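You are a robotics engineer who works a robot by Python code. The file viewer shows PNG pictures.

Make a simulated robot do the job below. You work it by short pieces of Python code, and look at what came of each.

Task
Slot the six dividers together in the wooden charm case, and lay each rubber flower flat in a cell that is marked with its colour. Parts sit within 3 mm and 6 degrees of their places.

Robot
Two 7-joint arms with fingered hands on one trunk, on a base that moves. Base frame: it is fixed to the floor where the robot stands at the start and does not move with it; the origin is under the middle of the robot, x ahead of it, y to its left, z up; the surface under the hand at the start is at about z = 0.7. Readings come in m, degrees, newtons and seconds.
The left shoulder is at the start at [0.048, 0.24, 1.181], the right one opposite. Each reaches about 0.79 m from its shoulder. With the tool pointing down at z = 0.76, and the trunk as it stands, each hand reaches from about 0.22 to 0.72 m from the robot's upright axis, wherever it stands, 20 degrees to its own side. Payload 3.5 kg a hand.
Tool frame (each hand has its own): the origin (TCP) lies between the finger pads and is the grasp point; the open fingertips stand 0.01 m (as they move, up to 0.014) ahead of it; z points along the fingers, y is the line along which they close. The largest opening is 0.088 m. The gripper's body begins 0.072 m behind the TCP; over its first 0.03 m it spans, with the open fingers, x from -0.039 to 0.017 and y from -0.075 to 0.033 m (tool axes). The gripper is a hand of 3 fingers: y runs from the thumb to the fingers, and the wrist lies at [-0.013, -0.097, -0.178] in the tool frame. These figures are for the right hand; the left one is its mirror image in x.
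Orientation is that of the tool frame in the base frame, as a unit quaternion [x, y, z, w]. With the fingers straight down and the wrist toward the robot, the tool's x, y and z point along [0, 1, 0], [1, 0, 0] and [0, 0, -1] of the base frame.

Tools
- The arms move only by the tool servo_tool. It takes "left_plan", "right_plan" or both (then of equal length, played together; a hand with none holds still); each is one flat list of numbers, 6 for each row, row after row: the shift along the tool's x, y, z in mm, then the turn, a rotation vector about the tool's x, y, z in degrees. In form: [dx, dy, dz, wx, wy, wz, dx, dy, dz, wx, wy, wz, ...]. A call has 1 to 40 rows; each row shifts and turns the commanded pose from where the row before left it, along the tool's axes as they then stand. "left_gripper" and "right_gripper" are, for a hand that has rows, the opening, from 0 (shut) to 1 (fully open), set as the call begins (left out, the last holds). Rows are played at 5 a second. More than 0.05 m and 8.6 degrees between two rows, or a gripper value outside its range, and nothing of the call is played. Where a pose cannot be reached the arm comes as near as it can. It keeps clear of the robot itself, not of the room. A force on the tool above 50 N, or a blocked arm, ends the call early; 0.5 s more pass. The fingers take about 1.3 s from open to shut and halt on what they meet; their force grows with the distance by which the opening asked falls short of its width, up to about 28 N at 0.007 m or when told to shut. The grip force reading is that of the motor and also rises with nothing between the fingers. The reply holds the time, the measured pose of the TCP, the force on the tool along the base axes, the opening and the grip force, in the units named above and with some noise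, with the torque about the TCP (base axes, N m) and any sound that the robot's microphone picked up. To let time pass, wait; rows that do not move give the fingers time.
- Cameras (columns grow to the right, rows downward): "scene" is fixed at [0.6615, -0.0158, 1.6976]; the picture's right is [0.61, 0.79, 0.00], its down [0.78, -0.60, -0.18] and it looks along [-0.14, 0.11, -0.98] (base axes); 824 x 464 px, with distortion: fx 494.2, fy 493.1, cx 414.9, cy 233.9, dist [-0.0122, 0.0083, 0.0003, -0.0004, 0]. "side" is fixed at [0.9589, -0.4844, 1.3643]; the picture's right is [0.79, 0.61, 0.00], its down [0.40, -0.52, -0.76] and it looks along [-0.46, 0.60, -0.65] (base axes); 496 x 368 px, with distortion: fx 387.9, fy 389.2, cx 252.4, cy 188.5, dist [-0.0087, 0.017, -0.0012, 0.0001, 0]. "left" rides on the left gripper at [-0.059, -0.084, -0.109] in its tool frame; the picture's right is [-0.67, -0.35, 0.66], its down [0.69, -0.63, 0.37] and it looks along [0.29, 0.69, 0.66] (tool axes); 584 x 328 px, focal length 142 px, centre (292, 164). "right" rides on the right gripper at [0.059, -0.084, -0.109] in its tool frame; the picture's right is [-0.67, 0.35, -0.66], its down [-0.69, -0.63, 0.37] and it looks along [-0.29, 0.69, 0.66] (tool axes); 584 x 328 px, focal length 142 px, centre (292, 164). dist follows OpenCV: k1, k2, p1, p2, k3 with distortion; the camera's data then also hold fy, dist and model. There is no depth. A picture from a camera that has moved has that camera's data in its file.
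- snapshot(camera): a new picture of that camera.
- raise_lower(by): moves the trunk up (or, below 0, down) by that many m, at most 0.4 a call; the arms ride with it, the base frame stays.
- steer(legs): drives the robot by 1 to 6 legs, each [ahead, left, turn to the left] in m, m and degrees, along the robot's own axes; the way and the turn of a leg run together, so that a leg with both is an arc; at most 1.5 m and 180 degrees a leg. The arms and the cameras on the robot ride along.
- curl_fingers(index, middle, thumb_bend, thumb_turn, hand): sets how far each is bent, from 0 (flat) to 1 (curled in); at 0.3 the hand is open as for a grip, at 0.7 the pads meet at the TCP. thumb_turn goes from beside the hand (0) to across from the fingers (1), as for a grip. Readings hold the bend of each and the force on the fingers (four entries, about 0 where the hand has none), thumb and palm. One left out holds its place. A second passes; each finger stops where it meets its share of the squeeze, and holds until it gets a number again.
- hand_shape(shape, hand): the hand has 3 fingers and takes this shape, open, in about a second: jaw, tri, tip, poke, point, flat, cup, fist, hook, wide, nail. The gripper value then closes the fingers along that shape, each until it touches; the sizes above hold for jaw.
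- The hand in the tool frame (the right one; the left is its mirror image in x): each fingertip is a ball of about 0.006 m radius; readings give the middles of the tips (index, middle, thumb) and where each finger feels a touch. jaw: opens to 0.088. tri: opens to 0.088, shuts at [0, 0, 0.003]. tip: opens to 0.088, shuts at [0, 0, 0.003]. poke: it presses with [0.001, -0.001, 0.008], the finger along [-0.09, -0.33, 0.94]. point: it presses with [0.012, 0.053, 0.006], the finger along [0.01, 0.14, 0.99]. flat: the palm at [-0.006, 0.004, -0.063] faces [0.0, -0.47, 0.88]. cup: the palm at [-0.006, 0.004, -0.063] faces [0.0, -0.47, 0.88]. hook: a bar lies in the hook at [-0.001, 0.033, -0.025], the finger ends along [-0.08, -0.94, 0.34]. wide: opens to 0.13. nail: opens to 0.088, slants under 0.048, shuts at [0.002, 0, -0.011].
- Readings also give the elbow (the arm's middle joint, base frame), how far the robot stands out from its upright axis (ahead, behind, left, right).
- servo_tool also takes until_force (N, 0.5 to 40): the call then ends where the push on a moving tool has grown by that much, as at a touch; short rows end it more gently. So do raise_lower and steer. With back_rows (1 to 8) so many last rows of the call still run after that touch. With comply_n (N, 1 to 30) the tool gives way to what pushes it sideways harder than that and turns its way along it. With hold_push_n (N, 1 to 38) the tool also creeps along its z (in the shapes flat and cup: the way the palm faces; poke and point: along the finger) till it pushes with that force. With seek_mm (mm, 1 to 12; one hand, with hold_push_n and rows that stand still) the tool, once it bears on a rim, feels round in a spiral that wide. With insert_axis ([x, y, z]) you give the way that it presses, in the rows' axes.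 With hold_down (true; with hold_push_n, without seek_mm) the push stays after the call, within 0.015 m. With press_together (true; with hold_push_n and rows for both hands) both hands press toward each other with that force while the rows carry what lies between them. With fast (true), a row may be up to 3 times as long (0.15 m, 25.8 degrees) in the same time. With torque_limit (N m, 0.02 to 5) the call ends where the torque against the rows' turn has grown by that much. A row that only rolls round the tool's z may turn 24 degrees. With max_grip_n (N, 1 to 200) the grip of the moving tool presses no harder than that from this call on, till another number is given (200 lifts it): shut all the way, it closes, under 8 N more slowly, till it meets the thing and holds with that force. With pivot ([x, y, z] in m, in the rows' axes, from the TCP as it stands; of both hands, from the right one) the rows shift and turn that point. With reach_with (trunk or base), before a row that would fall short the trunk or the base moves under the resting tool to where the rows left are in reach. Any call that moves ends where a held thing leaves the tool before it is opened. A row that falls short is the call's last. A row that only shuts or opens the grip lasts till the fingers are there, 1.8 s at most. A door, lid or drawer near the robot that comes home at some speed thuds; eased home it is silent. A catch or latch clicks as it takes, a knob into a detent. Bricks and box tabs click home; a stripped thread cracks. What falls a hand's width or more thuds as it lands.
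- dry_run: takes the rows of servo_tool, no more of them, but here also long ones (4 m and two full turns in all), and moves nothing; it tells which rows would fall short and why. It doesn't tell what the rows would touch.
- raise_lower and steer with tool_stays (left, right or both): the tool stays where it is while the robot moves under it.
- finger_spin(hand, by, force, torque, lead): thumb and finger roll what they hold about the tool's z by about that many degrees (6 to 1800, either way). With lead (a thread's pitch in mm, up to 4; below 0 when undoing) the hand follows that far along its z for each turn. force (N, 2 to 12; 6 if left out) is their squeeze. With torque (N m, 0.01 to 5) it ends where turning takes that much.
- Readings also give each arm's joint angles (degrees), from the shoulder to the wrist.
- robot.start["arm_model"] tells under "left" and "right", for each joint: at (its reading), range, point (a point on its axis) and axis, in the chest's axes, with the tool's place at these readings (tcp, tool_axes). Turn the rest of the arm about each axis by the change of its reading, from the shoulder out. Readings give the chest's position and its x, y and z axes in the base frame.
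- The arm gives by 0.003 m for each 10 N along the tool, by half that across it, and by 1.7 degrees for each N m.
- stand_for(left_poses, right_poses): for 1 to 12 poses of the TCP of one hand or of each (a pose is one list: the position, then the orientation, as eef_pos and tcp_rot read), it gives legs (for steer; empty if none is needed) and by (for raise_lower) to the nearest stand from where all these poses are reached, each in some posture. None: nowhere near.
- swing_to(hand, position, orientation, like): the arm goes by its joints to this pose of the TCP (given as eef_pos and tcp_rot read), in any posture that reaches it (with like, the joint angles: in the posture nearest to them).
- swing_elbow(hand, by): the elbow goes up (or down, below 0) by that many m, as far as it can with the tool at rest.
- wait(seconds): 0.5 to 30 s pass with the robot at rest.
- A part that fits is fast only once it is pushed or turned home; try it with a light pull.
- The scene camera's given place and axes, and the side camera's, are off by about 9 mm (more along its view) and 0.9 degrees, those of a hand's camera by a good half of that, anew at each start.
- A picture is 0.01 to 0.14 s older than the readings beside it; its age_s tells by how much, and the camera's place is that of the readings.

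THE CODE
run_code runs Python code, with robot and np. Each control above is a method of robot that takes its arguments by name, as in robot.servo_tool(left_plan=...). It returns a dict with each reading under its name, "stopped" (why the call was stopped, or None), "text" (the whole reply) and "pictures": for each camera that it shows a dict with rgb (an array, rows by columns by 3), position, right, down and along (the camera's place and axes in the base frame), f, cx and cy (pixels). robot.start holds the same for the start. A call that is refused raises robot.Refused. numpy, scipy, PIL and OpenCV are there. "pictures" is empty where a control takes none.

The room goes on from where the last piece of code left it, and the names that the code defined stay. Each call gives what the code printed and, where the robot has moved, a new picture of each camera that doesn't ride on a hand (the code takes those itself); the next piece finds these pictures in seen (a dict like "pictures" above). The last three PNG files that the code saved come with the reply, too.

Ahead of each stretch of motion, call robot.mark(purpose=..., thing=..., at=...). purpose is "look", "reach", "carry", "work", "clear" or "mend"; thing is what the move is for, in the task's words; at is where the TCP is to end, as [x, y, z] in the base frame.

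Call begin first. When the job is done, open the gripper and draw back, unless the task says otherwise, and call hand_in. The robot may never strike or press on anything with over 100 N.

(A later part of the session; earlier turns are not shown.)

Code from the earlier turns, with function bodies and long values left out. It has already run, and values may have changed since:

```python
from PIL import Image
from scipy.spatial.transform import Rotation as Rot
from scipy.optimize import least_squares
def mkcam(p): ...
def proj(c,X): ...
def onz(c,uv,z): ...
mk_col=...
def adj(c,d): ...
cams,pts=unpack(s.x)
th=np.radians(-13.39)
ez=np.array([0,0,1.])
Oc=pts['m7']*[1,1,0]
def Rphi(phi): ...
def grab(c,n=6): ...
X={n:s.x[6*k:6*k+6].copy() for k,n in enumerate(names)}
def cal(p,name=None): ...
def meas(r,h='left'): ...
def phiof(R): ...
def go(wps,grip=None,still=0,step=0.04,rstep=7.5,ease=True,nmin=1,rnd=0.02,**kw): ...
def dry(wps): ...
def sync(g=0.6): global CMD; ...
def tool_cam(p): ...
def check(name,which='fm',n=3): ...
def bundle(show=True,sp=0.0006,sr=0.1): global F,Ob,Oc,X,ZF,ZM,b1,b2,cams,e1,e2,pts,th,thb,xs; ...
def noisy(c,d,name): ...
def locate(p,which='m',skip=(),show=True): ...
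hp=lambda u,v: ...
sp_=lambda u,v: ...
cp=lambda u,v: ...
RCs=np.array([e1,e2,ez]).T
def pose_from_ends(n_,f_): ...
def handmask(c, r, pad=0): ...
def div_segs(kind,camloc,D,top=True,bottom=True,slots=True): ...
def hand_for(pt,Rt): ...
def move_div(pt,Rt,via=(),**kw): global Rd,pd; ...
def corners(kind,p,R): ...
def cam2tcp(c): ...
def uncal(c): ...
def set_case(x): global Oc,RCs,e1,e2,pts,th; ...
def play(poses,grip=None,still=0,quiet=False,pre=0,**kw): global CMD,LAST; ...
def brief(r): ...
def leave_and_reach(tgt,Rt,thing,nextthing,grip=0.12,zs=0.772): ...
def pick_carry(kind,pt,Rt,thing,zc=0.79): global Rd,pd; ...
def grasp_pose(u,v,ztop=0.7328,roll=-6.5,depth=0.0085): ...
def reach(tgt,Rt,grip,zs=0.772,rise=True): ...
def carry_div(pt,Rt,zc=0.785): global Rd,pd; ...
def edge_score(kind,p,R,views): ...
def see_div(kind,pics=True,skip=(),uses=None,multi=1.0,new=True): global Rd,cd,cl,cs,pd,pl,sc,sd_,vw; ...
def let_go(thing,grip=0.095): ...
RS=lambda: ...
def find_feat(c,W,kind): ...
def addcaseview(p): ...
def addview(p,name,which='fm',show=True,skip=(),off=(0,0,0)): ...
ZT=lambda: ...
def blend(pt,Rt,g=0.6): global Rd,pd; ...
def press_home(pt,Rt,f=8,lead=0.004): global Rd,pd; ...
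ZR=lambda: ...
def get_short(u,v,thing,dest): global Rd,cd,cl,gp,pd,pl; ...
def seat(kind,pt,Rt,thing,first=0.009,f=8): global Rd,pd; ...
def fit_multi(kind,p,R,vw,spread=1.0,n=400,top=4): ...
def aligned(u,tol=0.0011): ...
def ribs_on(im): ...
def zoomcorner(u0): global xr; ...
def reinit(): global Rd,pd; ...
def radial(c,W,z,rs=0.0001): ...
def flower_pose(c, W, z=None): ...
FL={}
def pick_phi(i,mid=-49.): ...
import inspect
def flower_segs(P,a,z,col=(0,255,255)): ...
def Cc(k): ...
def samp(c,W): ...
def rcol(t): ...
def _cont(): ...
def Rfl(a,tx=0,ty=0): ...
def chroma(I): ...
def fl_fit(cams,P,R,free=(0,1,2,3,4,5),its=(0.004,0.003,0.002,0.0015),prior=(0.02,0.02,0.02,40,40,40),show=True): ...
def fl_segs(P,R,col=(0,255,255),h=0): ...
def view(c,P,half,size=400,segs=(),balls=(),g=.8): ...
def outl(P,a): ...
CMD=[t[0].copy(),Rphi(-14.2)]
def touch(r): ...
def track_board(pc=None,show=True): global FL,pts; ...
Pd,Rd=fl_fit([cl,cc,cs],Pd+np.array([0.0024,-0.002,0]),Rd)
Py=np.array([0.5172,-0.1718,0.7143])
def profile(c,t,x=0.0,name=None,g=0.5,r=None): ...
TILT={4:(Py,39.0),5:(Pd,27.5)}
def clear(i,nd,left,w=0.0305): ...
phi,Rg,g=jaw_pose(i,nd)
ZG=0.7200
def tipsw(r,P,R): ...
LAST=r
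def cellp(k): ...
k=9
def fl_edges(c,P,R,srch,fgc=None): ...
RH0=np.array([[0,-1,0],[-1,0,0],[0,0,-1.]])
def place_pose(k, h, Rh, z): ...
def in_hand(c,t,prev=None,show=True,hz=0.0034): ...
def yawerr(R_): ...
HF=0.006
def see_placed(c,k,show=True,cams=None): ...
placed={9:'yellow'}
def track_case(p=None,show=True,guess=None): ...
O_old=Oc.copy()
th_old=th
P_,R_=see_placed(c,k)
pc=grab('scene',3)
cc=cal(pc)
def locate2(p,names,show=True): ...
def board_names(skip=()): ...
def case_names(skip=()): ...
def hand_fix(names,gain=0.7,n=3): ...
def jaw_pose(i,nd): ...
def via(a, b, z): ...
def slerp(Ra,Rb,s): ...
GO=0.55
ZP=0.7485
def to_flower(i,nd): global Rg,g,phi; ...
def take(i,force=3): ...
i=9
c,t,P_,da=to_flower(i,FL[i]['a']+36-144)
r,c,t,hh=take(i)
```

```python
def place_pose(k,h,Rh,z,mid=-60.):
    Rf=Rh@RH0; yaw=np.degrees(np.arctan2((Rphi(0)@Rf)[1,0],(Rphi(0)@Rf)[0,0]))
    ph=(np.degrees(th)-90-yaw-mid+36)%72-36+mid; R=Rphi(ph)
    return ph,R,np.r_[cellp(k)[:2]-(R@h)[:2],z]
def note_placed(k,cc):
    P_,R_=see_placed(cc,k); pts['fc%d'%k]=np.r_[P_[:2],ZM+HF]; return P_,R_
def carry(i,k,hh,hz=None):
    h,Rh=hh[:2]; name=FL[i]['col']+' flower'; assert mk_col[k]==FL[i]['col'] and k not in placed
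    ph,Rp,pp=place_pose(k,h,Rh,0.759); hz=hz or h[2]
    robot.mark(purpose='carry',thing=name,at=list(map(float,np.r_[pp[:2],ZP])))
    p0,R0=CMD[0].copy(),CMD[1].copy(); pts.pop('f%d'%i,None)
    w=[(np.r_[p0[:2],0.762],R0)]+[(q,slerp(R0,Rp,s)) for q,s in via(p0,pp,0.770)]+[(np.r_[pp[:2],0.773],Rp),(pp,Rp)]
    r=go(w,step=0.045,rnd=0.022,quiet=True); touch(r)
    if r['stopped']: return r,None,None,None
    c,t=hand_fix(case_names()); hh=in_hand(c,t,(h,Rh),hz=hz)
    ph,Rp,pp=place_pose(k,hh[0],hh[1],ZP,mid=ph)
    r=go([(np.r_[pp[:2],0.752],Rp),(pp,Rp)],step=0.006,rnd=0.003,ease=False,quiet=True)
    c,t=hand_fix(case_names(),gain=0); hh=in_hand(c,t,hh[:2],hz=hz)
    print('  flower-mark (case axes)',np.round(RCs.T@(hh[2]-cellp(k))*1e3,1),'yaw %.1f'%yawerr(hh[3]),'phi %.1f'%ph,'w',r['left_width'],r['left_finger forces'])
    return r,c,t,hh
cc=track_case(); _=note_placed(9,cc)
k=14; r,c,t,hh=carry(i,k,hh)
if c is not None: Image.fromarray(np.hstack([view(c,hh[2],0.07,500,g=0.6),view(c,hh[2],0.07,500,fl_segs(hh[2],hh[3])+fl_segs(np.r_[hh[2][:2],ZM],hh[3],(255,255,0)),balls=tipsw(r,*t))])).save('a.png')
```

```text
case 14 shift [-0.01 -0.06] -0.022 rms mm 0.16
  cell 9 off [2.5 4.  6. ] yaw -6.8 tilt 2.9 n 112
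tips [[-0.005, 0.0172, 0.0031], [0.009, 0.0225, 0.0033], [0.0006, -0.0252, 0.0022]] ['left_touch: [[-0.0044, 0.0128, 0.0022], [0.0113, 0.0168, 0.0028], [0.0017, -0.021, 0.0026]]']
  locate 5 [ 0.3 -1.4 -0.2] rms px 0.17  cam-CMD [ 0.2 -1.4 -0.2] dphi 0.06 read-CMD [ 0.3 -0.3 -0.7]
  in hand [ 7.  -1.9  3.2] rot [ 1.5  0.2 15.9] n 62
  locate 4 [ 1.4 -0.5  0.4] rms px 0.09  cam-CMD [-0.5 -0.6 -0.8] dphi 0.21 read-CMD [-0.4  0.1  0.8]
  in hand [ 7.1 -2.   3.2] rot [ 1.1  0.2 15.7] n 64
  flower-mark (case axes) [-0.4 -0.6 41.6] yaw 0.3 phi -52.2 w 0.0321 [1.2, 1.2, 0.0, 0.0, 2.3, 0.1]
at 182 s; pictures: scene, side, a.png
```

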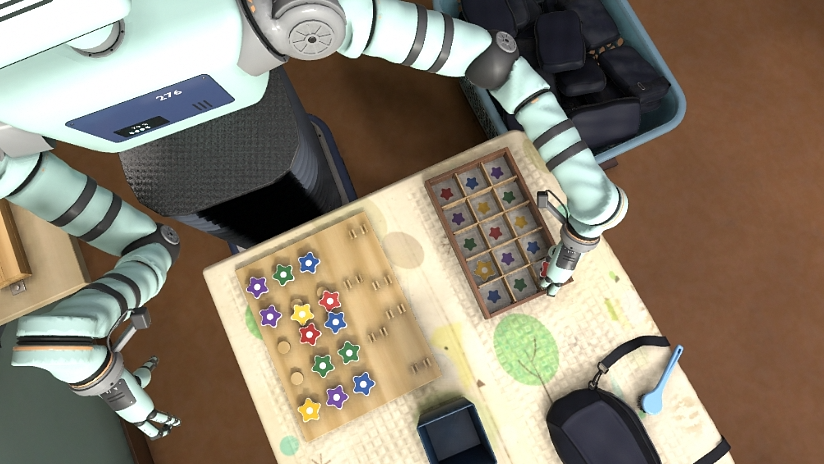

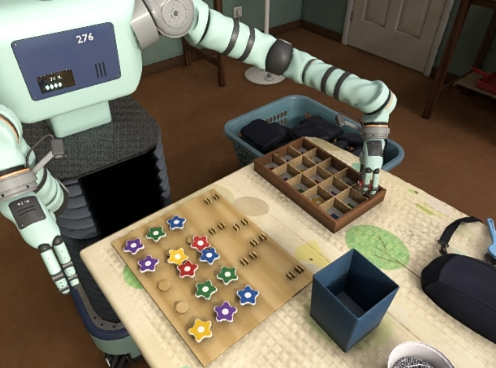

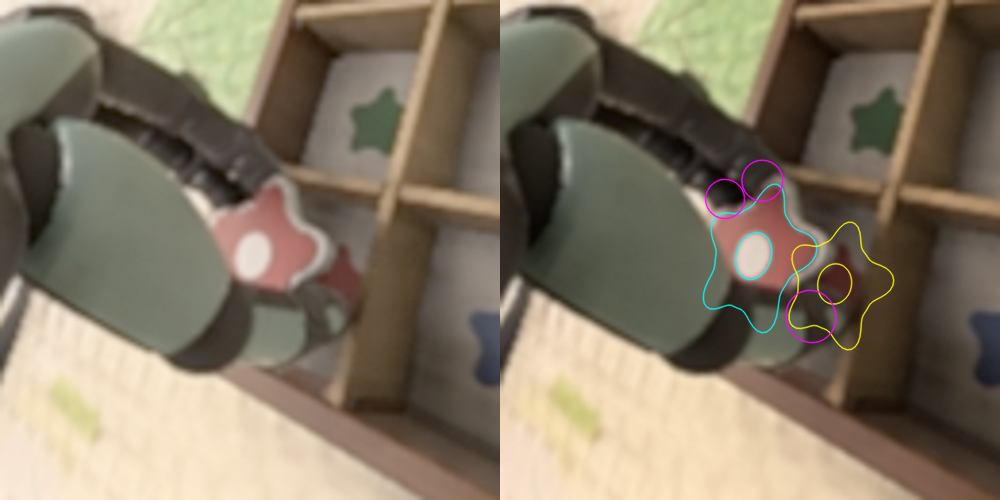

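```python
REL=[]
def release(i,k,hh,grip=None,**kw):
    robot.mark(purpose='clear',thing=FL[i]['col']+' flower',at=list(map(float,np.r_[CMD[0][:2],0.766])))
    r=play([],grip=grip or GO,still=1,quiet=True,**kw); touch(r); placed[k]=FL[i]['col']
    c,t=hand_fix(case_names(),gain=0.5)
    P_,R_=see_placed(c,k); pts['fc%d'%k]=np.r_[P_[:2],ZM+HF]
    d=t[1].T@(P_-hh[2]); dy=yawerr(R_)-yawerr(hh[3]); print('  drift in tool axes',np.round(d[:2]*1e3,1),'yaw %.1f'%dy)
    REL.append((k,hh[0],np.degrees(Rot.from_matrix(hh[1]).as_rotvec()),d,dy))
    return c,P_,R_
def show_placed(c,k,P_,R_,name='a.png',size=500):
    Image.fromarray(np.hstack([view(c,P_,0.06,size,g=0.6),view(c,P_,0.06,size,fl_segs(P_,R_)+fl_segs(cellp(k)+HF*ez,Rfl(np.degrees(th)-90),(255,0,255)),g=0.6)])).save(name)
c,P_,R_=release(i,k,hh); show_placed(c,k,P_,R_)
```

```text
tips [[-0.0048, 0.0283, 0.0025], [0.0096, 0.0304, 0.0041], [0.0, -0.0308, 0.0023]] []
  locate 4 [ 1.3 -0.5  0.4] rms px 0.09  cam-CMD [-0.5 -0.8 -0.6] dphi 0.19 read-CMD [-0.4 -0.1  1. ]
  cell 14 off [-0.7 -0.9  5.7] yaw 2.4 tilt 4.6 n 67
  drift in tool axes [-0.2 -0. ] yaw 2.1
at 184 s; pictures: scene, side, a.png
```

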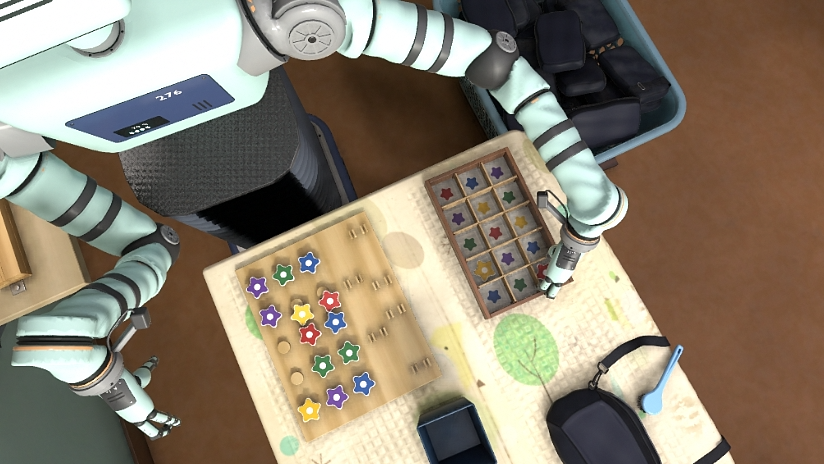

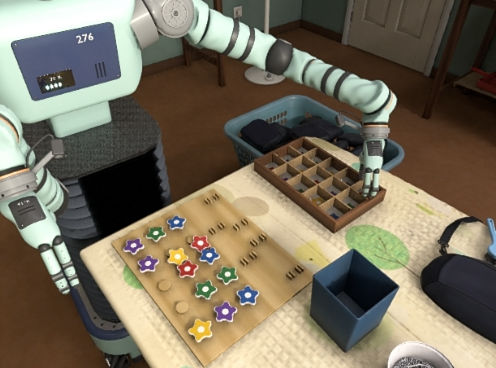

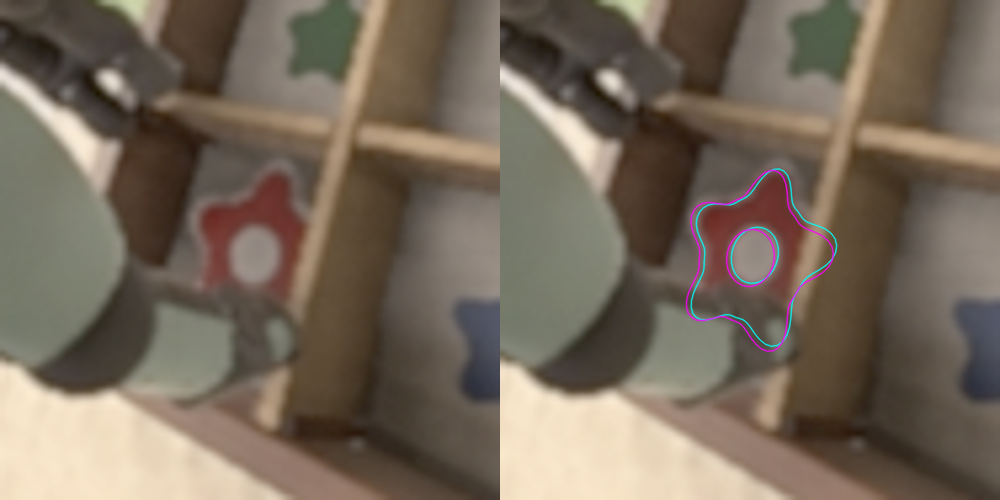

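```python
HY=11.; HX=0.0050; GO=0.525
def jaw_pose(i,nd):
    R=Rphi(nd+HY); return nd+HY,R,FL[i]['p'][:2]-(R@np.array([HX,0.0,0]))[:2]
gone={6,9}
for j in range(15):
    if j in TILT or j in gone: continue
    for k_ in (0,-1,-2,-3):
        nd=FL[j]['a']+36+72*k_
        if -112<nd+HY<3: print(j,FL[j]['col'],k_,round(nd+HY,1),clear(j,nd,[q for q in range(15) if q not in gone],w=0.029))
H0=(np.array([HX,0,0.0034]),Rot.from_rotvec([0,0,np.radians(HY)]).as_matrix())
def take(i,force=3):
    r=go([(np.r_[g,ZG+0.0002],Rg)],step=0.008,quiet=True)
    r=play([],grip=0.0,still=3,max_grip_n=force,quiet=True); touch(r); print('  w',r['left_width'],r['left_finger forces'])
    c,t=hand_fix(board_names(('f%d'%i,)),gain=0.3); hh=in_hand(c,t,H0,hz=np.clip(0.5*(t[0][2]+CMD[0][2])-0.7170,0.002,0.0045))
    return r,c,t,hh
def grip_ok(r,hh):
    rv=np.degrees(Rot.from_matrix(hh[1]).as_rotvec()); ff=r['left_finger forces']
    return 0.028<r['left_width']<0.040 and ff[4]>1.0 and ff[0]+ff[1]>1.0 and 0<hh[0][0]<0.009 and -3<rv[2]<21 and np.abs(rv[:2]).max()<6 and len(hh[4])>30
def cycle(i,kk,k):
    global hh,c,t,r
    c,t,P_,da=to_flower(i,FL[i]['a']+36+72*kk)
    if np.linalg.norm((P_-pts['f%d'%i])[:2])>0.002 or abs(da)>5: print('CHECK target'); return
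    r,c,t,hh=take(i); im=[view(c,hh[2],0.04,400,fl_segs(hh[2],hh[3]),g=0.6)]
    Image.fromarray(im[0]).save('a.png')
    if not grip_ok(r,hh): print('CHECK grip'); return
    gone.add(i); cc=track_case2()
    r,c,t,hh=carry(i,k,hh)
    if c is None: print('CHECK carry'); return
    im.append(view(c,hh[2],0.06,400,fl_segs(hh[2],hh[3])+fl_segs(np.r_[hh[2][:2],ZM],hh[3],(255,255,0)),g=0.6)); Image.fromarray(np.hstack(im)).save('a.png')
    if np.linalg.norm((hh[2]-cellp(k))[:2])>0.0017 or abs(yawerr(hh[3]))>3 or len(hh[4])<30: print('CHECK place'); return
    c,P_,R_=release(i,k,hh)
    im.append(view(c,P_,0.06,400,fl_segs(P_,R_)+fl_segs(cellp(k)+HF*ez,Rfl(np.degrees(th)-90),(255,0,255)),g=0.6)); Image.fromarray(np.hstack(im)).save('a.png')
OFF={}
def track_case2():
    cc=track_case()
    for k in placed:
        P_,R_=see_placed(cc,k,show=(k not in OFF)); pts['fc%d'%k]=np.r_[P_[:2],ZM+HF]; OFF[k]=RCs.T@(P_-cellp(k))
    return cc
cycle(12,-1,8)
```

```text
0 purple -2 -61.1 {}
1 green -2 -66.8 {(0, 'I'): 0.5}
2 blue -2 -32.7 {}
2 blue -3 -104.7 {(1, 'I'): -1.5, (1, 'M'): 1.1}
3 purple -2 -34.0 {}
3 purple -3 -106.0 {}
7 red -2 -37.5 {(4, 'T'): -6.1}
7 red -3 -109.5 {(8, 'T'): -5.1}
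8 blue -2 -64.0 {(5, 'T'): -6.1, (7, 'I'): -1.8}
10 green -2 -57.7 {}
11 green -1 -12.5 {}
11 green -2 -84.5 {(10, 'I'): 0.4, (10, 'M'): 2.4}
12 yellow -1 -15.0 {}
12 yellow -2 -87.0 {}
13 purple -2 -44.1 {}
14 blue -2 -40.8 {}
  locate 3 [-0.9 -1.  -0.1] rms px 0.12  cam-CMD [-0.9  2.2 -2. ] dphi 0.01 read-CMD [-0.7  1.9 -2.6]
  target seen [-0.4 -0.2 -0. ] da -0.4 w 0.0458 elbz 0.8922
tips [[-0.0048, 0.0202, 0.0023], [0.0104, 0.0221, 0.0031], [0.0004, -0.0257, 0.0016]] ['left_touch: [[-0.0053, 0.0149, 0.0031], [0.0109, 0.0168, 0.0033], [0.0026, -0.0199, 0.0016]]']
  w 0.0338 [0.9, 1.8, 0.1, 0.1, 2.7, 0.0]
  locate 3 [-2.3  0.1 -0.1] rms px 0.14  cam-CMD [-0.8 -0.3  0.8] dphi -0.02 read-CMD [ 1.8 -0.5  0.2]
  in hand [ 6.2 -1.2  3.7] rot [-0.8  1.  10.5] n 71
case 13 shift [0.01 0.02] 0.007 rms mm 0.14
  cell 9 off [2.5 4.  6. ] yaw -6.8 tilt 2.8 n 117
  cell 14 off [-1.5 -1.3  6. ] yaw 1.5 tilt 0.9 n 111
tips [[-0.0048, 0.019, 0.0025], [0.0104, 0.0221, 0.0031], [0.0005, -0.0248, 0.002]] ['left_touch: [[-0.0053, 0.015, 0.0038], [0.0099, 0.0177, 0.0032], [0.0023, -0.0196, 0.0026]]']
  locate 4 [ 0.4 -0.1 -1.2] rms px 0.08  cam-CMD [-0.2 -2.   0.8] dphi 0.29 read-CMD [-1.  -2.1  0.6]
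  in hand [ 6.9 -1.7  3.7] rot [ 0.6  0.1 10.5] n 62
  locate 4 [ 0.3 -0.4  0.6] rms px 0.08  cam-CMD [-0.6 -0.2  0.5] dphi 0.25 read-CMD [-1.3  0.5  0.8]
  in hand [ 6.9 -1.6  3.7] rot [ 1.   0.2 10.4] n 59
  flower-mark (case axes) [-0.5 -0.3 42.4] yaw 0.4 phi -57.5 w 0.0321 [0.7, 1.4, 0.1, 0.0, 2.1, 0.0]
tips [[-0.0053, 0.0274, 0.0031], [0.0101, 0.0283, 0.003], [0.0002, -0.0301, 0.0028]] []
  locate 4 [-0.  -1.1 -0.4] rms px 0.06  cam-CMD [ 0.2 -0.1  0.7] dphi 0.27 read-CMD [ 0.5 -0.1  0.1]
  cell 8 off [0.6 0.2 5.8] yaw 3.6 tilt 2.3 n 53
  drift in tool axes [1.1 0.4] yaw 3.3
at 196 s; pictures: scene, side, a.png
```

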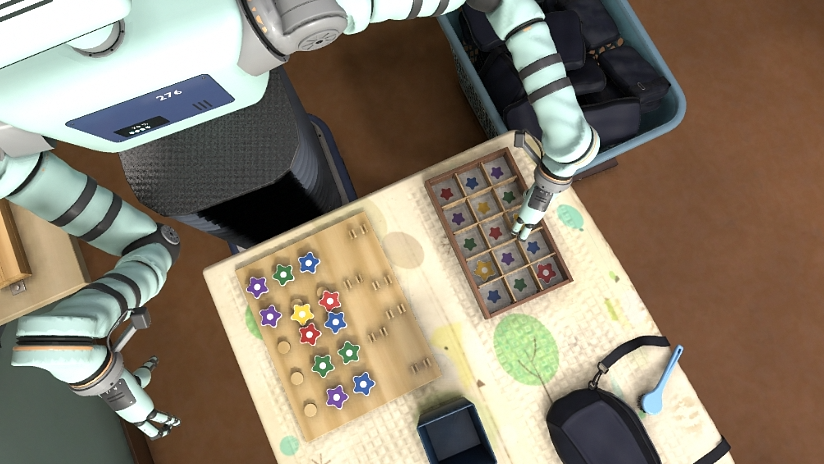

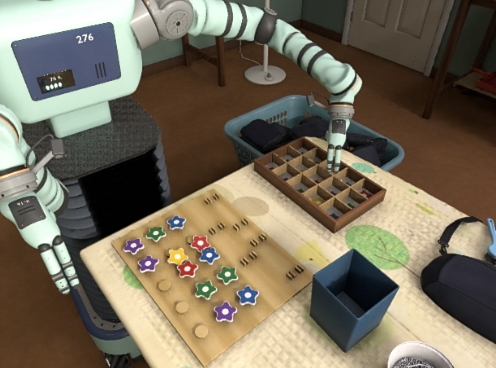

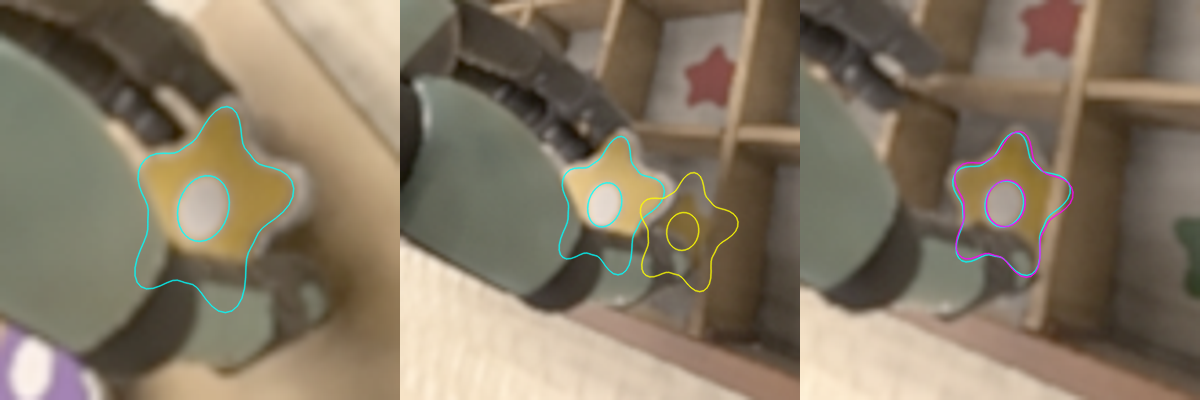

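```python
YB=-2.0
def place_pose(k,h,Rh,z,mid=-60.):
    Rf=Rh@RH0; yaw=np.degrees(np.arctan2((Rphi(0)@Rf)[1,0],(Rphi(0)@Rf)[0,0]))
    ph=(np.degrees(th)-90+YB-yaw-mid+36)%72-36+mid; R=Rphi(ph)
    return ph,R,np.r_[cellp(k)[:2]-(R@h)[:2],z]
src=inspect.getsource(cycle).replace("abs(yawerr(hh[3]))>3","abs(yawerr(hh[3])-YB)>2.5"); exec(src)
cycle(13,-2,10)
```

```text
locate 5 [ 0.6 -0.2 -0.9] rms px 0.19  cam-CMD [0.6 2.6 0. ] dphi 0.33 read-CMD [ 1.2  1.2 -0.1]
  target seen [-0.4  0.  -0. ] da 0.5 w 0.0453 elbz 0.8996
tips [[-0.0051, 0.0205, 0.0036], [0.0097, 0.0228, 0.0024], [0.0001, -0.0232, 0.0027]] ['left_touch: [[-0.0043, 0.0155, 0.0027], [0.011, 0.0188, 0.0026], [0.0017, -0.0188, 0.0031]]']
  w 0.0325 [1.3, 1.6, 0.0, 0.0, 2.7, 0.0]
  locate 3 [-0.2  0.5  0.2] rms px 0.17  cam-CMD [-0.1 -0.1  0.7] dphi 0.18 read-CMD [ 0.8 -0.9  0.8]
  in hand [6.1 0.1 3.7] rot [ 0.6 -1.7 10.5] n 54
case 12 shift [-0.    0.01] 0.004 rms mm 0.14
  cell 8 off [ 0.6 -0.3  6. ] yaw 2.8 tilt 1.1 n 114
tips [[-0.0051, 0.0205, 0.0036], [0.0097, 0.0228, 0.0024], [0.0014, -0.0231, 0.002]] ['left_touch: [[-0.0037, 0.0166, 0.0028], [0.0102, 0.019, 0.0031], [0.0034, -0.0189, 0.0028]]']
  locate 6 [ 0.5 -0.8 -0.7] rms px 0.10  cam-CMD [-0.4 -0.7 -1.8] dphi 0.19 read-CMD [ 0.2 -0.5 -1.5]
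  in hand [7.6 0.3 3.7] rot [ 0.7 -2.4 12.1] n 56
  locate 6 [ 1.2 -0.9 -0.1] rms px 0.11  cam-CMD [-0.1  0.1  0.3] dphi -0.06 read-CMD [-0.3  1.3 -0.9]
  in hand [7.5 0.2 3.7] rot [ 0.6 -2.5 11.4] n 55
  flower-mark (case axes) [-0.1  0.  42.1] yaw -1.3 phi -58.0 w 0.0332 [1.1, 1.5, 0.0, 0.1, 2.5, 0.0]
tips [[-0.0041, 0.0279, 0.0031], [0.0099, 0.0286, 0.0039], [-0.0002, -0.0303, 0.0016]] []
  locate 6 [ 0.6 -1.8 -0.6] rms px 0.13  cam-CMD [-0.4 -1.  -0. ] dphi -0.13 read-CMD [-1.4 -0.6  0.6]
  cell 10 off [0.4 0.4 5.9] yaw -2.1 tilt 1.6 n 42
  drift in tool axes [ 0.8 -0. ] yaw -0.7
at 208 s; pictures: scene, side, a.png
```

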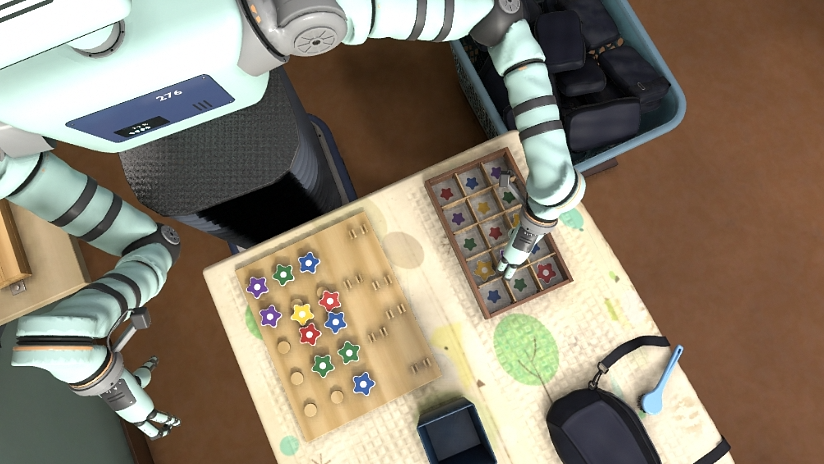

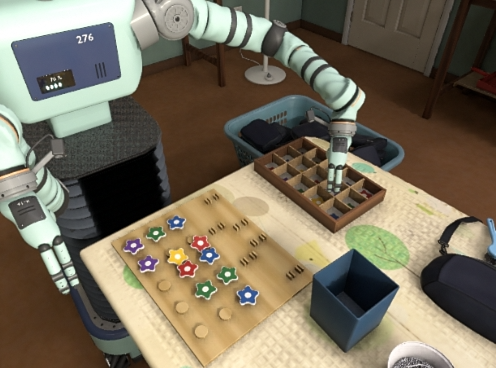

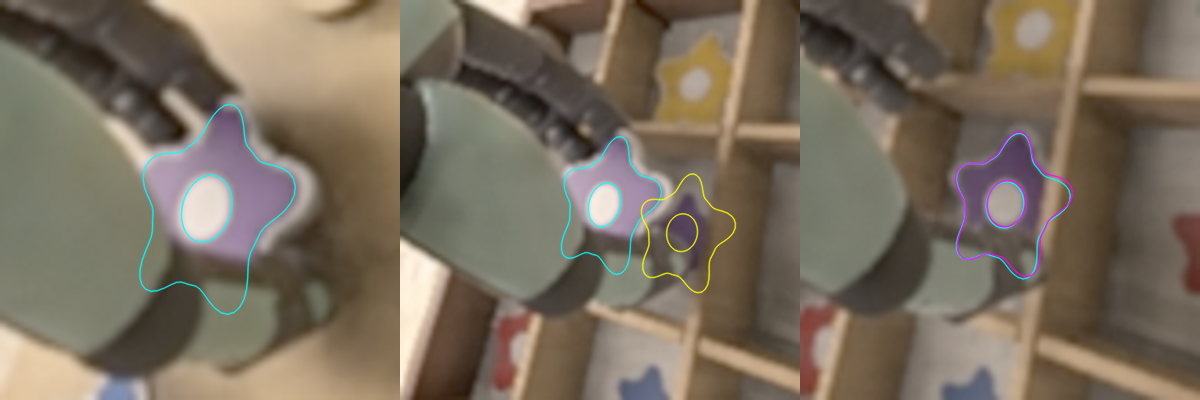

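```python
YB=-1.3
cycle(14,-2,12)
```

```text
locate 3 [-0.6  0.5 -0.7] rms px 0.14  cam-CMD [0.8 0.2 0.8] dphi 0.30 read-CMD [2.7 0.7 0.9]
  target seen [-0.5 -0.2 -0. ] da 1.0 w 0.0447 elbz 0.8963
tips [[-0.0051, 0.0208, 0.0033], [0.0105, 0.0227, 0.0044], [-0.0003, -0.0239, 0.0022]] ['left_touch: [[-0.0043, 0.0159, 0.0028], [0.0098, 0.0193, 0.0038], [0.0022, -0.0197, 0.0023]]']
  w 0.0327 [1.5, 1.8, 0.1, 0.1, 3.1, 0.0]
  locate 2 [-1.2  0.1  1.1] rms px 0.09  cam-CMD [0.9 0.4 0.7] dphi 0.25 read-CMD [ 3.   0.7 -0.5]
  in hand [4.9 0.3 3.7] rot [-1.4 -5.7 13. ] n 57
case 10 shift [-0.    0.02] 0.014 rms mm 0.13
  cell 10 off [0.6 0.2 6. ] yaw 0.5 tilt 0.5 n 114
tips [[-0.0052, 0.0196, 0.0039], [0.0105, 0.0227, 0.0044], [-0.0003, -0.0239, 0.0022]] ['left_touch: [[-0.0041, 0.0155, 0.0037], [0.0098, 0.019, 0.0036], [0.0023, -0.0205, 0.002]]']
  locate 4 [ 0.1  0.2 -1. ] rms px 0.14  cam-CMD [-0.8 -0.4  0.9] dphi 0.24 read-CMD [-0.9  0.8  1.6]
  in hand [ 5.4 -0.4  3.7] rot [ 0.3 -5.8 13.5] n 58
  locate 3 [ 1.5 -0.7  0.1] rms px 0.19  cam-CMD [-0.1 -0.9  0. ] dphi 0.18 read-CMD [ 0.  -1.1 -0.9]
  in hand [ 5.4 -0.4  3.7] rot [ 0.4 -6.1 13.8] n 60
  flower-mark (case axes) [ 0.1 -1.  41.8] yaw -1.4 phi -55.9 w 0.0321 [1.5, 1.5, 0.0, 0.1, 2.9, 0.0]
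tips [[-0.0053, 0.0286, 0.004], [0.0108, 0.0288, 0.0025], [-0.0003, -0.0295, 0.002]] []
  locate 4 [ 1.6 -0.4 -0.3] rms px 0.18  cam-CMD [-0.1 -0.3 -0.2] dphi 0.18 read-CMD [ 0.  -0.7 -0.8]
  cell 12 off [-0.2 -0.   5.8] yaw 2.0 tilt 3.2 n 32
  drift in tool axes [ 0.8 -0.8] yaw 3.4
at 219 s; pictures: scene, side, a.png
```

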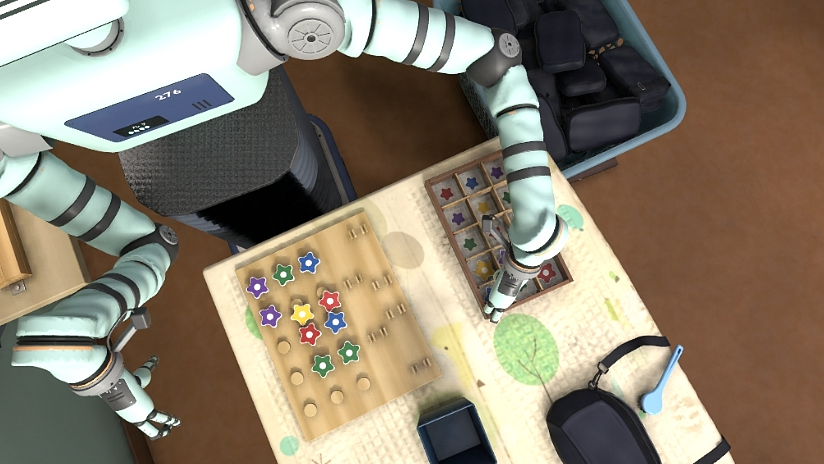

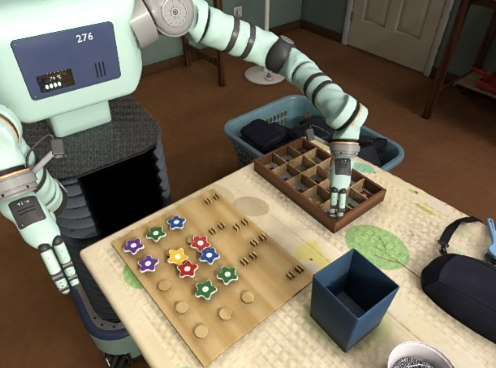

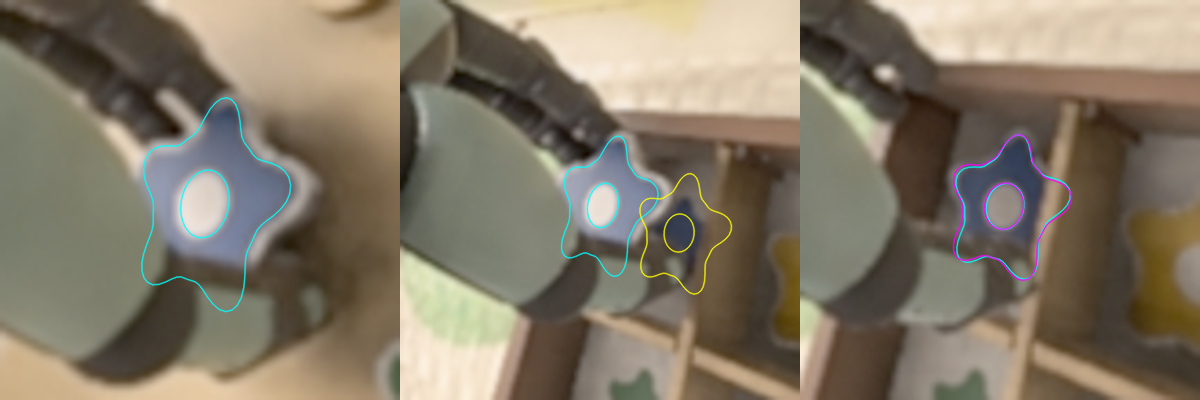

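```python
YB=-1.8
cycle(10,-2,13)
```

```text
locate 5 [-1.2  0.5 -0.4] rms px 0.16  cam-CMD [-0.  -0.3 -0.6] dphi 0.29 read-CMD [ 0.7 -0.9 -1.1]
  target seen [ 0.  0. -0.] da -0.7 w 0.0451 elbz 0.8883
tips [[-0.0048, 0.0172, 0.0029], [0.0095, 0.0219, 0.0034], [0.0002, -0.0236, 0.0034]] ['left_touch: [[-0.0023, 0.0131, 0.0028], [0.0112, 0.0175, 0.0051], [0.0005, -0.0188, 0.0032]]']
  w 0.03 [1.0, 1.4, 0.1, 0.0, 2.3, 0.1]
  locate 4 [-0.1  0.2  0.3] rms px 0.14  cam-CMD [-0.2 -0.8 -0.1] dphi 0.29 read-CMD [ 1.  -1.8 -0.9]
  in hand [10.  -1.1  3.1] rot [ 0.1 -0.3 20.9] n 51
CHECK grip
at 225 s; pictures: scene, side, a.png
```

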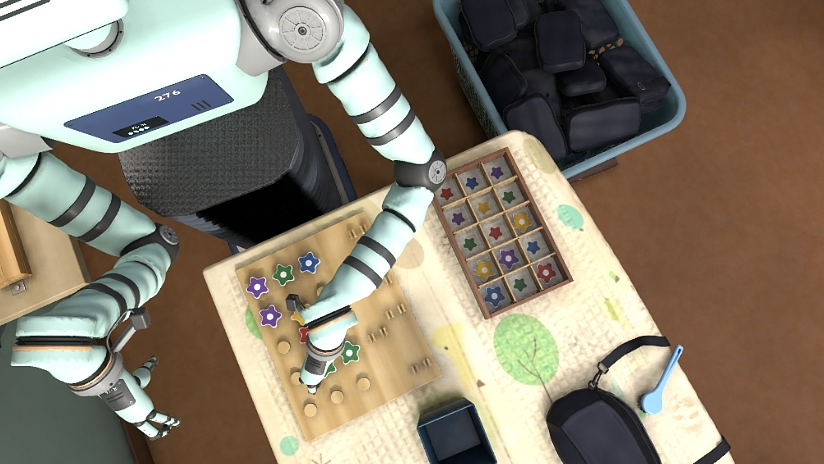

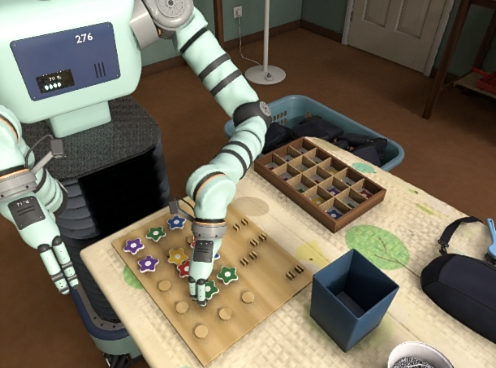

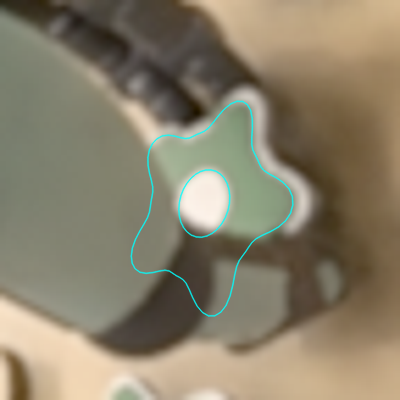

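```python
def finish(i,k):
    global hh,c,t,r
    gone.add(i); cc=track_case2(); im=[]
    r,c,t,hh=carry(i,k,hh)
    if c is None: print('CHECK carry'); return
    im.append(view(c,hh[2],0.06,400,fl_segs(hh[2],hh[3])+fl_segs(np.r_[hh[2][:2],ZM],hh[3],(255,255,0)),g=0.6)); Image.fromarray(np.hstack(im)).save('a.png')
    if np.linalg.norm((hh[2]-cellp(k))[:2])>0.0017 or abs(yawerr(hh[3])-YB)>2.5 or len(hh[4])<28: print('CHECK place'); return
    c,P_,R_=release(i,k,hh)
    im.append(view(c,P_,0.06,400,fl_segs(P_,R_)+fl_segs(cellp(k)+HF*ez,Rfl(np.degrees(th)-90),(255,0,255)),g=0.6)); Image.fromarray(np.hstack(im)).save('a.png')
finish(10,13)
```

```text
case 10 shift [0.04 0.02] 0.009 rms mm 0.15
  cell 12 off [-0.2  0.1  6. ] yaw 0.8 tilt 2.2 n 108
tips [[-0.0048, 0.0172, 0.0029], [0.0089, 0.0217, 0.0032], [0.0002, -0.0227, 0.0021]] ['left_touch: [[-0.0039, 0.012, 0.0022], [0.0105, 0.0166, 0.0032], [0.001, -0.019, 0.0023]]']
  locate 7 [ 0.5 -0.7  0.8] rms px 0.15  cam-CMD [-0.5 -1.9 -3.3] dphi 0.03 read-CMD [-0.4 -1.2 -3.3]
  in hand [10.8 -1.6  3.2] rot [-0.2 -4.5 20. ] n 44
  locate 7 [ 0.3 -0.5 -0.5] rms px 0.15  cam-CMD [-0.1 -0.1  0.3] dphi 0.39 read-CMD [0.5 1.1 0.3]
  in hand [10.6 -2.   3.2] rot [-0.8 -6.3 20.3] n 50
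  flower-mark (case axes) [-0.6 -0.  42.7] yaw -1.6 phi -49.8 w 0.0305 [1.5, 1.3, 0.1, 0.0, 3.1, 0.1]
tips [[-0.0048, 0.0293, 0.0033], [0.0088, 0.0287, 0.0028], [-0.0001, -0.0303, 0.0031]] []
  locate 7 [ 0.3 -0.5 -0.5] rms px 0.16  cam-CMD [-0.3  0.2  0.3] dphi 0.40 read-CMD [0.3 1.5 0.3]
  cell 13 off [0. 0. 6.] yaw 0.0 tilt 0.0 n 0
  drift in tool axes [0.4 0.5] yaw 1.6
at 231 s; pictures: scene, side, a.png
```

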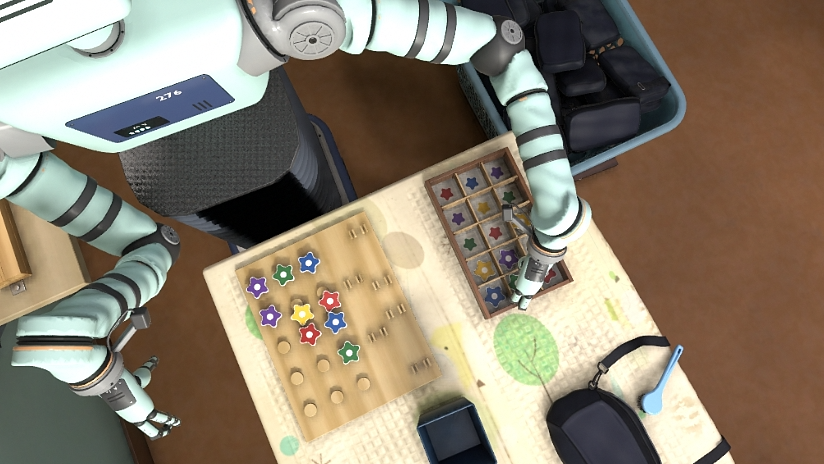

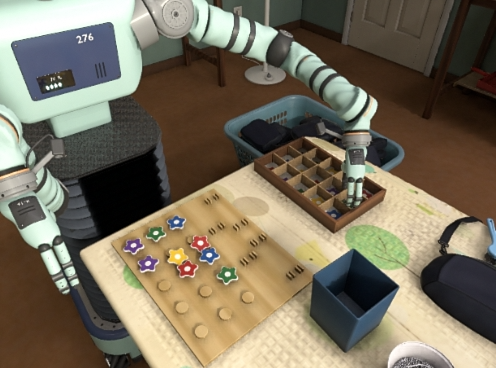

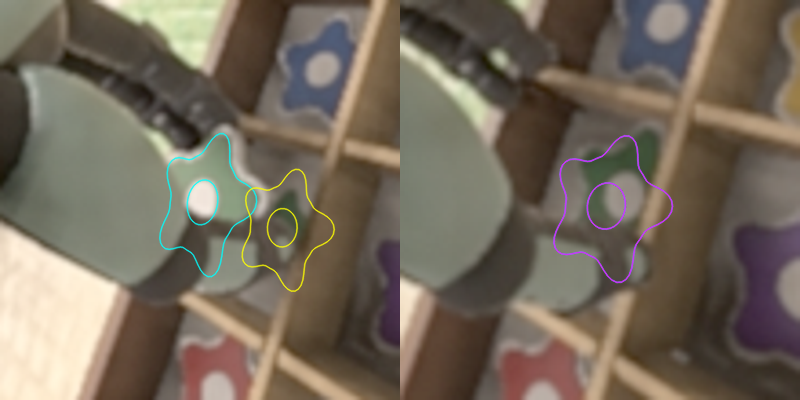

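```python
HY=7.; HX=0.0035; H0=(np.array([0.005,0,0.0034]),Rot.from_rotvec([0,0,np.radians(11)]).as_matrix())
pts.pop('fc13',None)
def see_placed(c,k,show=True,cams=None):
    W=cellp(k)+HF*ez; f=None
    for d in [(0,0)]+[(np.cos(a),np.sin(a)) for a in np.arange(6)*np.pi/3]:
        f=find_feat(c,W+0.004*np.r_[d,0],'f')
        if f is not None: break
    P0=f[1] if f else W; best=None
    for y0 in (0,-18,18,36):
        P_,R_=fl_fit(cams or [c],P0,Rfl(np.degrees(th)-90+y0),its=(0.004,0.003,0.002,0.0015),prior=(.01,.01,.0005,4,4,30),show=False)
        e,_=fl_edges(c,P_,R_,0.001)
        if best is None or len(e)>best[0]+5: best=(len(e),P_,R_)
        if len(e)>85 or (y0==0 and len(e)>45 and abs(yawerr(R_))<5): break
    n,P_,R_=best; d=RCs.T@(P_-cellp(k))
    if show: print('  cell',k,'off',np.round(d*1e3,1),'yaw %.1f'%yawerr(R_),'tilt %.1f'%np.degrees(np.arccos(R_[2,2])),'n',n)
    return P_,R_
print(clear(11,FL[11]['a']+36-72,[q for q in range(15) if q not in gone],w=0.029))
cycle(11,-1,6)
```

```text
{}
  locate 3 [-1.5  0.4 -0.4] rms px 0.13  cam-CMD [0.2 1.6 3.3] dphi -0.03 read-CMD [1.5 2.7 2.5]
  target seen [-0.6 -0.2 -0. ] da 0.5 w 0.0447 elbz 0.8639
tips [[-0.0051, 0.0218, 0.0035], [0.0086, 0.0235, 0.0038], [-0.0003, -0.0239, 0.0032]] ['left_touch: [[-0.0046, 0.0154, 0.0034], [0.0102, 0.0188, 0.004], [0.0023, -0.0192, 0.003]]']
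  w 0.0323 [0.8, 1.9, 0.0, 0.0, 2.5, 0.0]
  locate 2 [-1.2 -0.6 -0.1] rms px 0.03  cam-CMD [-0.2  0.1  0.5] dphi -0.15 read-CMD [ 0.7  0.8 -0.2]
  in hand [ 6.  -0.   3.5] rot [ 1.3 -0.5 11.4] n 60
case 9 shift [ 0.03 -0.03] -0.007 rms mm 0.15
  cell 13 off [-5.1 -4.4  6. ] yaw -1.5 tilt 3.6 n 88
tips [[-0.0047, 0.0201, 0.0042], [0.0086, 0.0214, 0.0041], [-0.0007, -0.0242, 0.0031]] ['left_touch: [[-0.0036, 0.0153, 0.0034], [0.0102, 0.0189, 0.004], [0.0013, -0.0182, 0.0034]]']
  locate 5 [1.5 0.1 0.4] rms px 0.08  cam-CMD [ 1.2  0.8 -1.3] dphi 0.12 read-CMD [ 0.8  1.5 -1.4]
  in hand [ 6.8 -1.1  3.6] rot [ 0.2 -1.2 11.2] n 56
  locate 3 [-0.2 -0.6  0.5] rms px 0.07  cam-CMD [-0.1  0.4  0.1] dphi 0.41 read-CMD [-0.8  0.6 -0.1]
  in hand [ 6.8 -1.   3.6] rot [-0.5 -1.  11.2] n 52
  flower-mark (case axes) [-0.2  0.4 42.1] yaw -1.4 phi -58.7 w 0.0289 [0.8, 2.1, 0.1, 0.0, 2.8, 0.0]
tips [[-0.0052, 0.0284, 0.0038], [0.0093, 0.0278, 0.0036], [0.0001, -0.0304, 0.0036]] []
  locate 3 [-0.7  0.3 -0.8] rms px 0.11  cam-CMD [0.4 0.1 0.4] dphi 0.39 read-CMD [-0.3  0.4 -0.1]
  cell 6 off [1.3 0.6 5.3] yaw 1.6 tilt 2.4 n 43
  drift in tool axes [1.3 1. ] yaw 2.9
at 241 s; pictures: scene, side, a.png
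```

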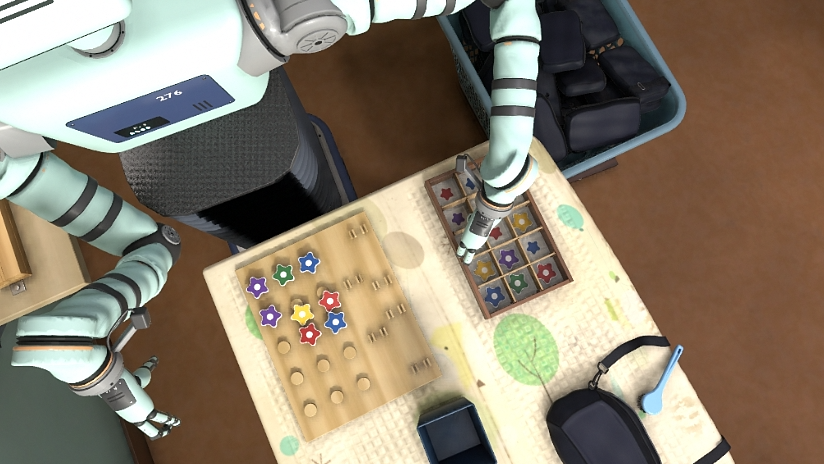

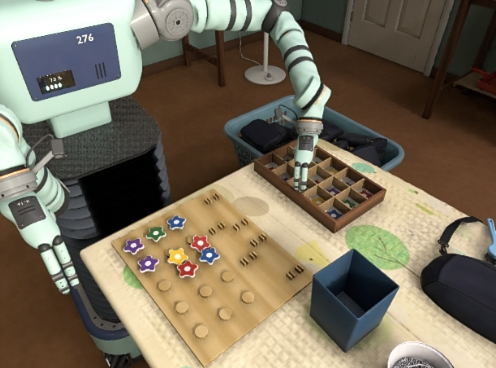

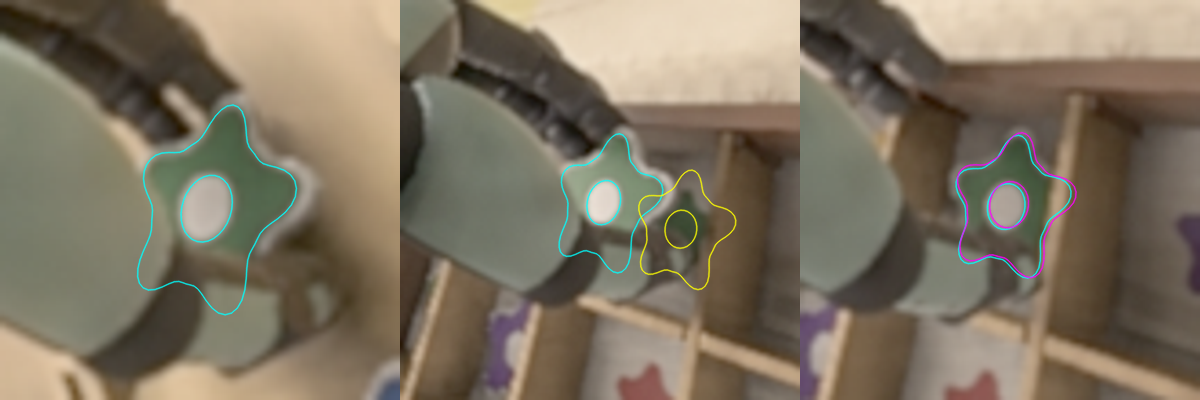

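```python
def set_hold(y,x):
    global HY,HX,H0,YB,XB
    HY=y;HX=x; s=np.sign(y); H0=(np.array([0.005*s if s>0 else x,0,0.0034]),Rot.from_rotvec([0,0,np.radians(11 if s>0 else y)]).as_matrix())
    YB=-1.8 if s>0 else 0.5; XB=0.0006 if s>0 else 0.
def place_pose(k,h,Rh,z,mid=-64.):
    Rf=Rh@RH0; yaw=np.degrees(np.arctan2((Rphi(0)@Rf)[1,0],(Rphi(0)@Rf)[0,0]))
    ph=(np.degrees(th)-90+YB-yaw-mid+36)%72-36+mid; R=Rphi(ph)
    return ph,R,np.r_[cellp(k)[:2]-(R@(h+[XB,0,0]))[:2],z]
def grip_ok(r,hh):
    rv=np.degrees(Rot.from_matrix(hh[1]).as_rotvec()); ff=r['left_finger forces']
    return 0.028<r['left_width']<0.040 and ff[4]>1.0 and ff[0]+ff[1]>1.0 and -0.007<hh[0][0]<0.009 and -21<rv[2]<19 and np.abs(rv[:2]).max()<7 and len(hh[4])>30
track_board()
set_hold(-13.,-0.0033)
left=[q for q in range(15) if q not in gone]
print(clear(7,FL[7]['a']+36-144,left,w=0.029), clear(8,FL[8]['a']+36-144,[q for q in left if q!=7],w=0.029))
for j in (7,8):
    ph_,R_,g_=jaw_pose(j,FL[j]['a']+36-144); print(ph_); dry([(np.r_[g_,0.76],R_),(np.r_[g_,0.72],R_)])
for P_,ph_ in ((Py,10),(Pd,-1.5)):
    dry([(np.r_[P_[:2],0.76],Rphi(ph_)),(np.r_[P_[:2],0.718],Rphi(ph_)),(np.r_[P_[:2]-[0.02,0],0.718],Rphi(ph_))])
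```

```text
board 6 [-0.03  0.05] 0.14 rms 0.36
{} {}
-61.37336237985426
-87.81358745602236
at 241 s; pictures: scene, side
```

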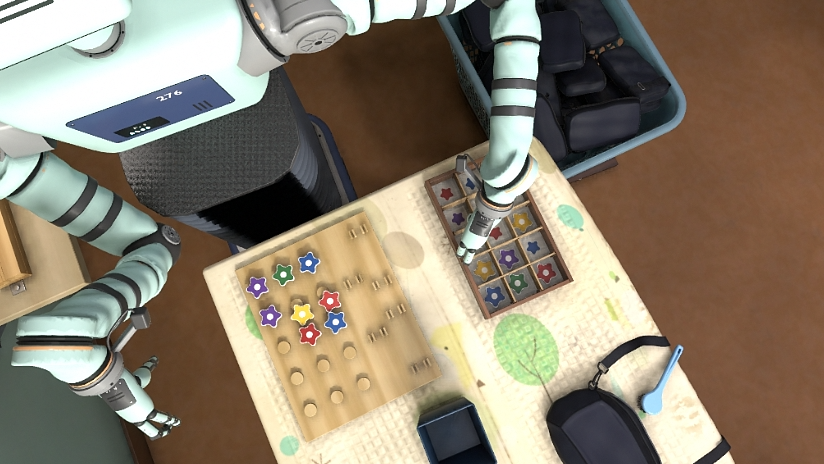

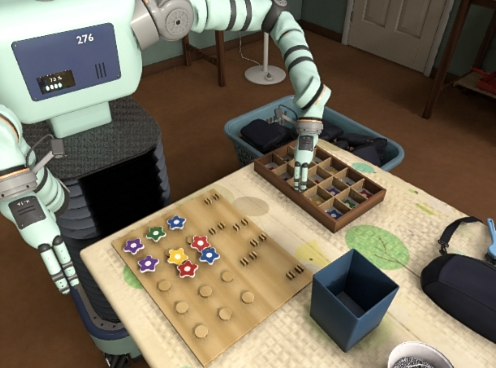

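```python
pc=grab('scene',6); cc=cal(pc); PED={j:FL[j]['p'].copy() for j in range(15)}
for j in (0,1,2,3,7,8):
    f=find_feat(cc,pts['f%d'%j],'f'); P_,R_=fl_fit([cc],pts['f%d'%j],Rfl(FL[j]['a']),prior=(.01,.01,.0001,.5,.5,30),show=False)
    a=np.degrees(np.arctan2(R_[1,0],R_[0,0])); print(j,np.round((f[1]-pts['f%d'%j])*1e3,2),np.round((P_-pts['f%d'%j])*1e3,2),round((a-FL[j]['a']+36)%72-36,1))
    FL[j]['p']=np.r_[(f[1][:2]+P_[:2])/2,ZF]; pts['f%d'%j]=FL[j]['p'].copy()
for j in (7,8):
    ph_,R_,g_=jaw_pose(j,FL[j]['a']+36-144); print(dry([(np.r_[g_,0.76],R_),(np.r_[g_,0.72],R_)]))
for P_,ph_ in ((Py,10),(Pd,-1.5)):
    print(dry([(np.r_[P_[:2],0.76],Rphi(ph_)),(np.r_[P_[:2],0.718],Rphi(ph_)),(np.r_[P_[:2]-[0.02,0],0.718],Rphi(ph_))]))
for k_ in (7,11): print(dry([(np.r_[cellp(k_)[:2],0.748],Rphi(-80))]))
```

```text
0 [ 0.14 -0.09  0.  ] [ 0.2   0.19 -0.  ] -2.4
1 [-0.01  0.23  0.  ] [-0.07  0.45 -0.  ] -0.6
2 [ 0.1  -1.24  0.  ] [ 0.2  -1.17 -0.  ] -0.0
3 [-0.16  0.17  0.  ] [-0.26  0.34 -0.  ] -0.8
7 [-0.03 -0.01  0.  ] [-0.15 -0.11  0.01] -0.3
8 [-0.02  0.01  0.  ] [-0.03 -0.   -0.  ] 0.1
every row is in reach
left fingertips at the last pose, as now bent (base frame): [[0.571, -0.209, 0.716], [0.583, -0.203, 0.716], [0.547, -0.155, 0.717]]
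every row is in reach
left fingertips at the last pose, as now bent (base frame): [[0.569, -0.158, 0.716], [0.583, -0.158, 0.716], [0.572, -0.099, 0.717]]
every row is in reach
left fingertips at the last pose, as now bent (base frame): [[0.527, -0.172, 0.715], [0.525, -0.158, 0.715], [0.468, -0.178, 0.716]]
every row is in reach
left fingertips at the last pose, as now bent (base frame): [[0.539, -0.12, 0.714], [0.539, -0.106, 0.714], [0.48, -0.114, 0.715]]
every row is in reach
left fingertips at the last pose, as now bent (base frame): [[0.62, 0.199, 0.744], [0.634, 0.202, 0.744], [0.614, 0.258, 0.745]]
every row is in reach
left fingertips at the last pose, as now bent (base frame): [[0.689, 0.241, 0.744], [0.703, 0.243, 0.744], [0.684, 0.3, 0.745]]
at 241 s; pictures: scene, side
```

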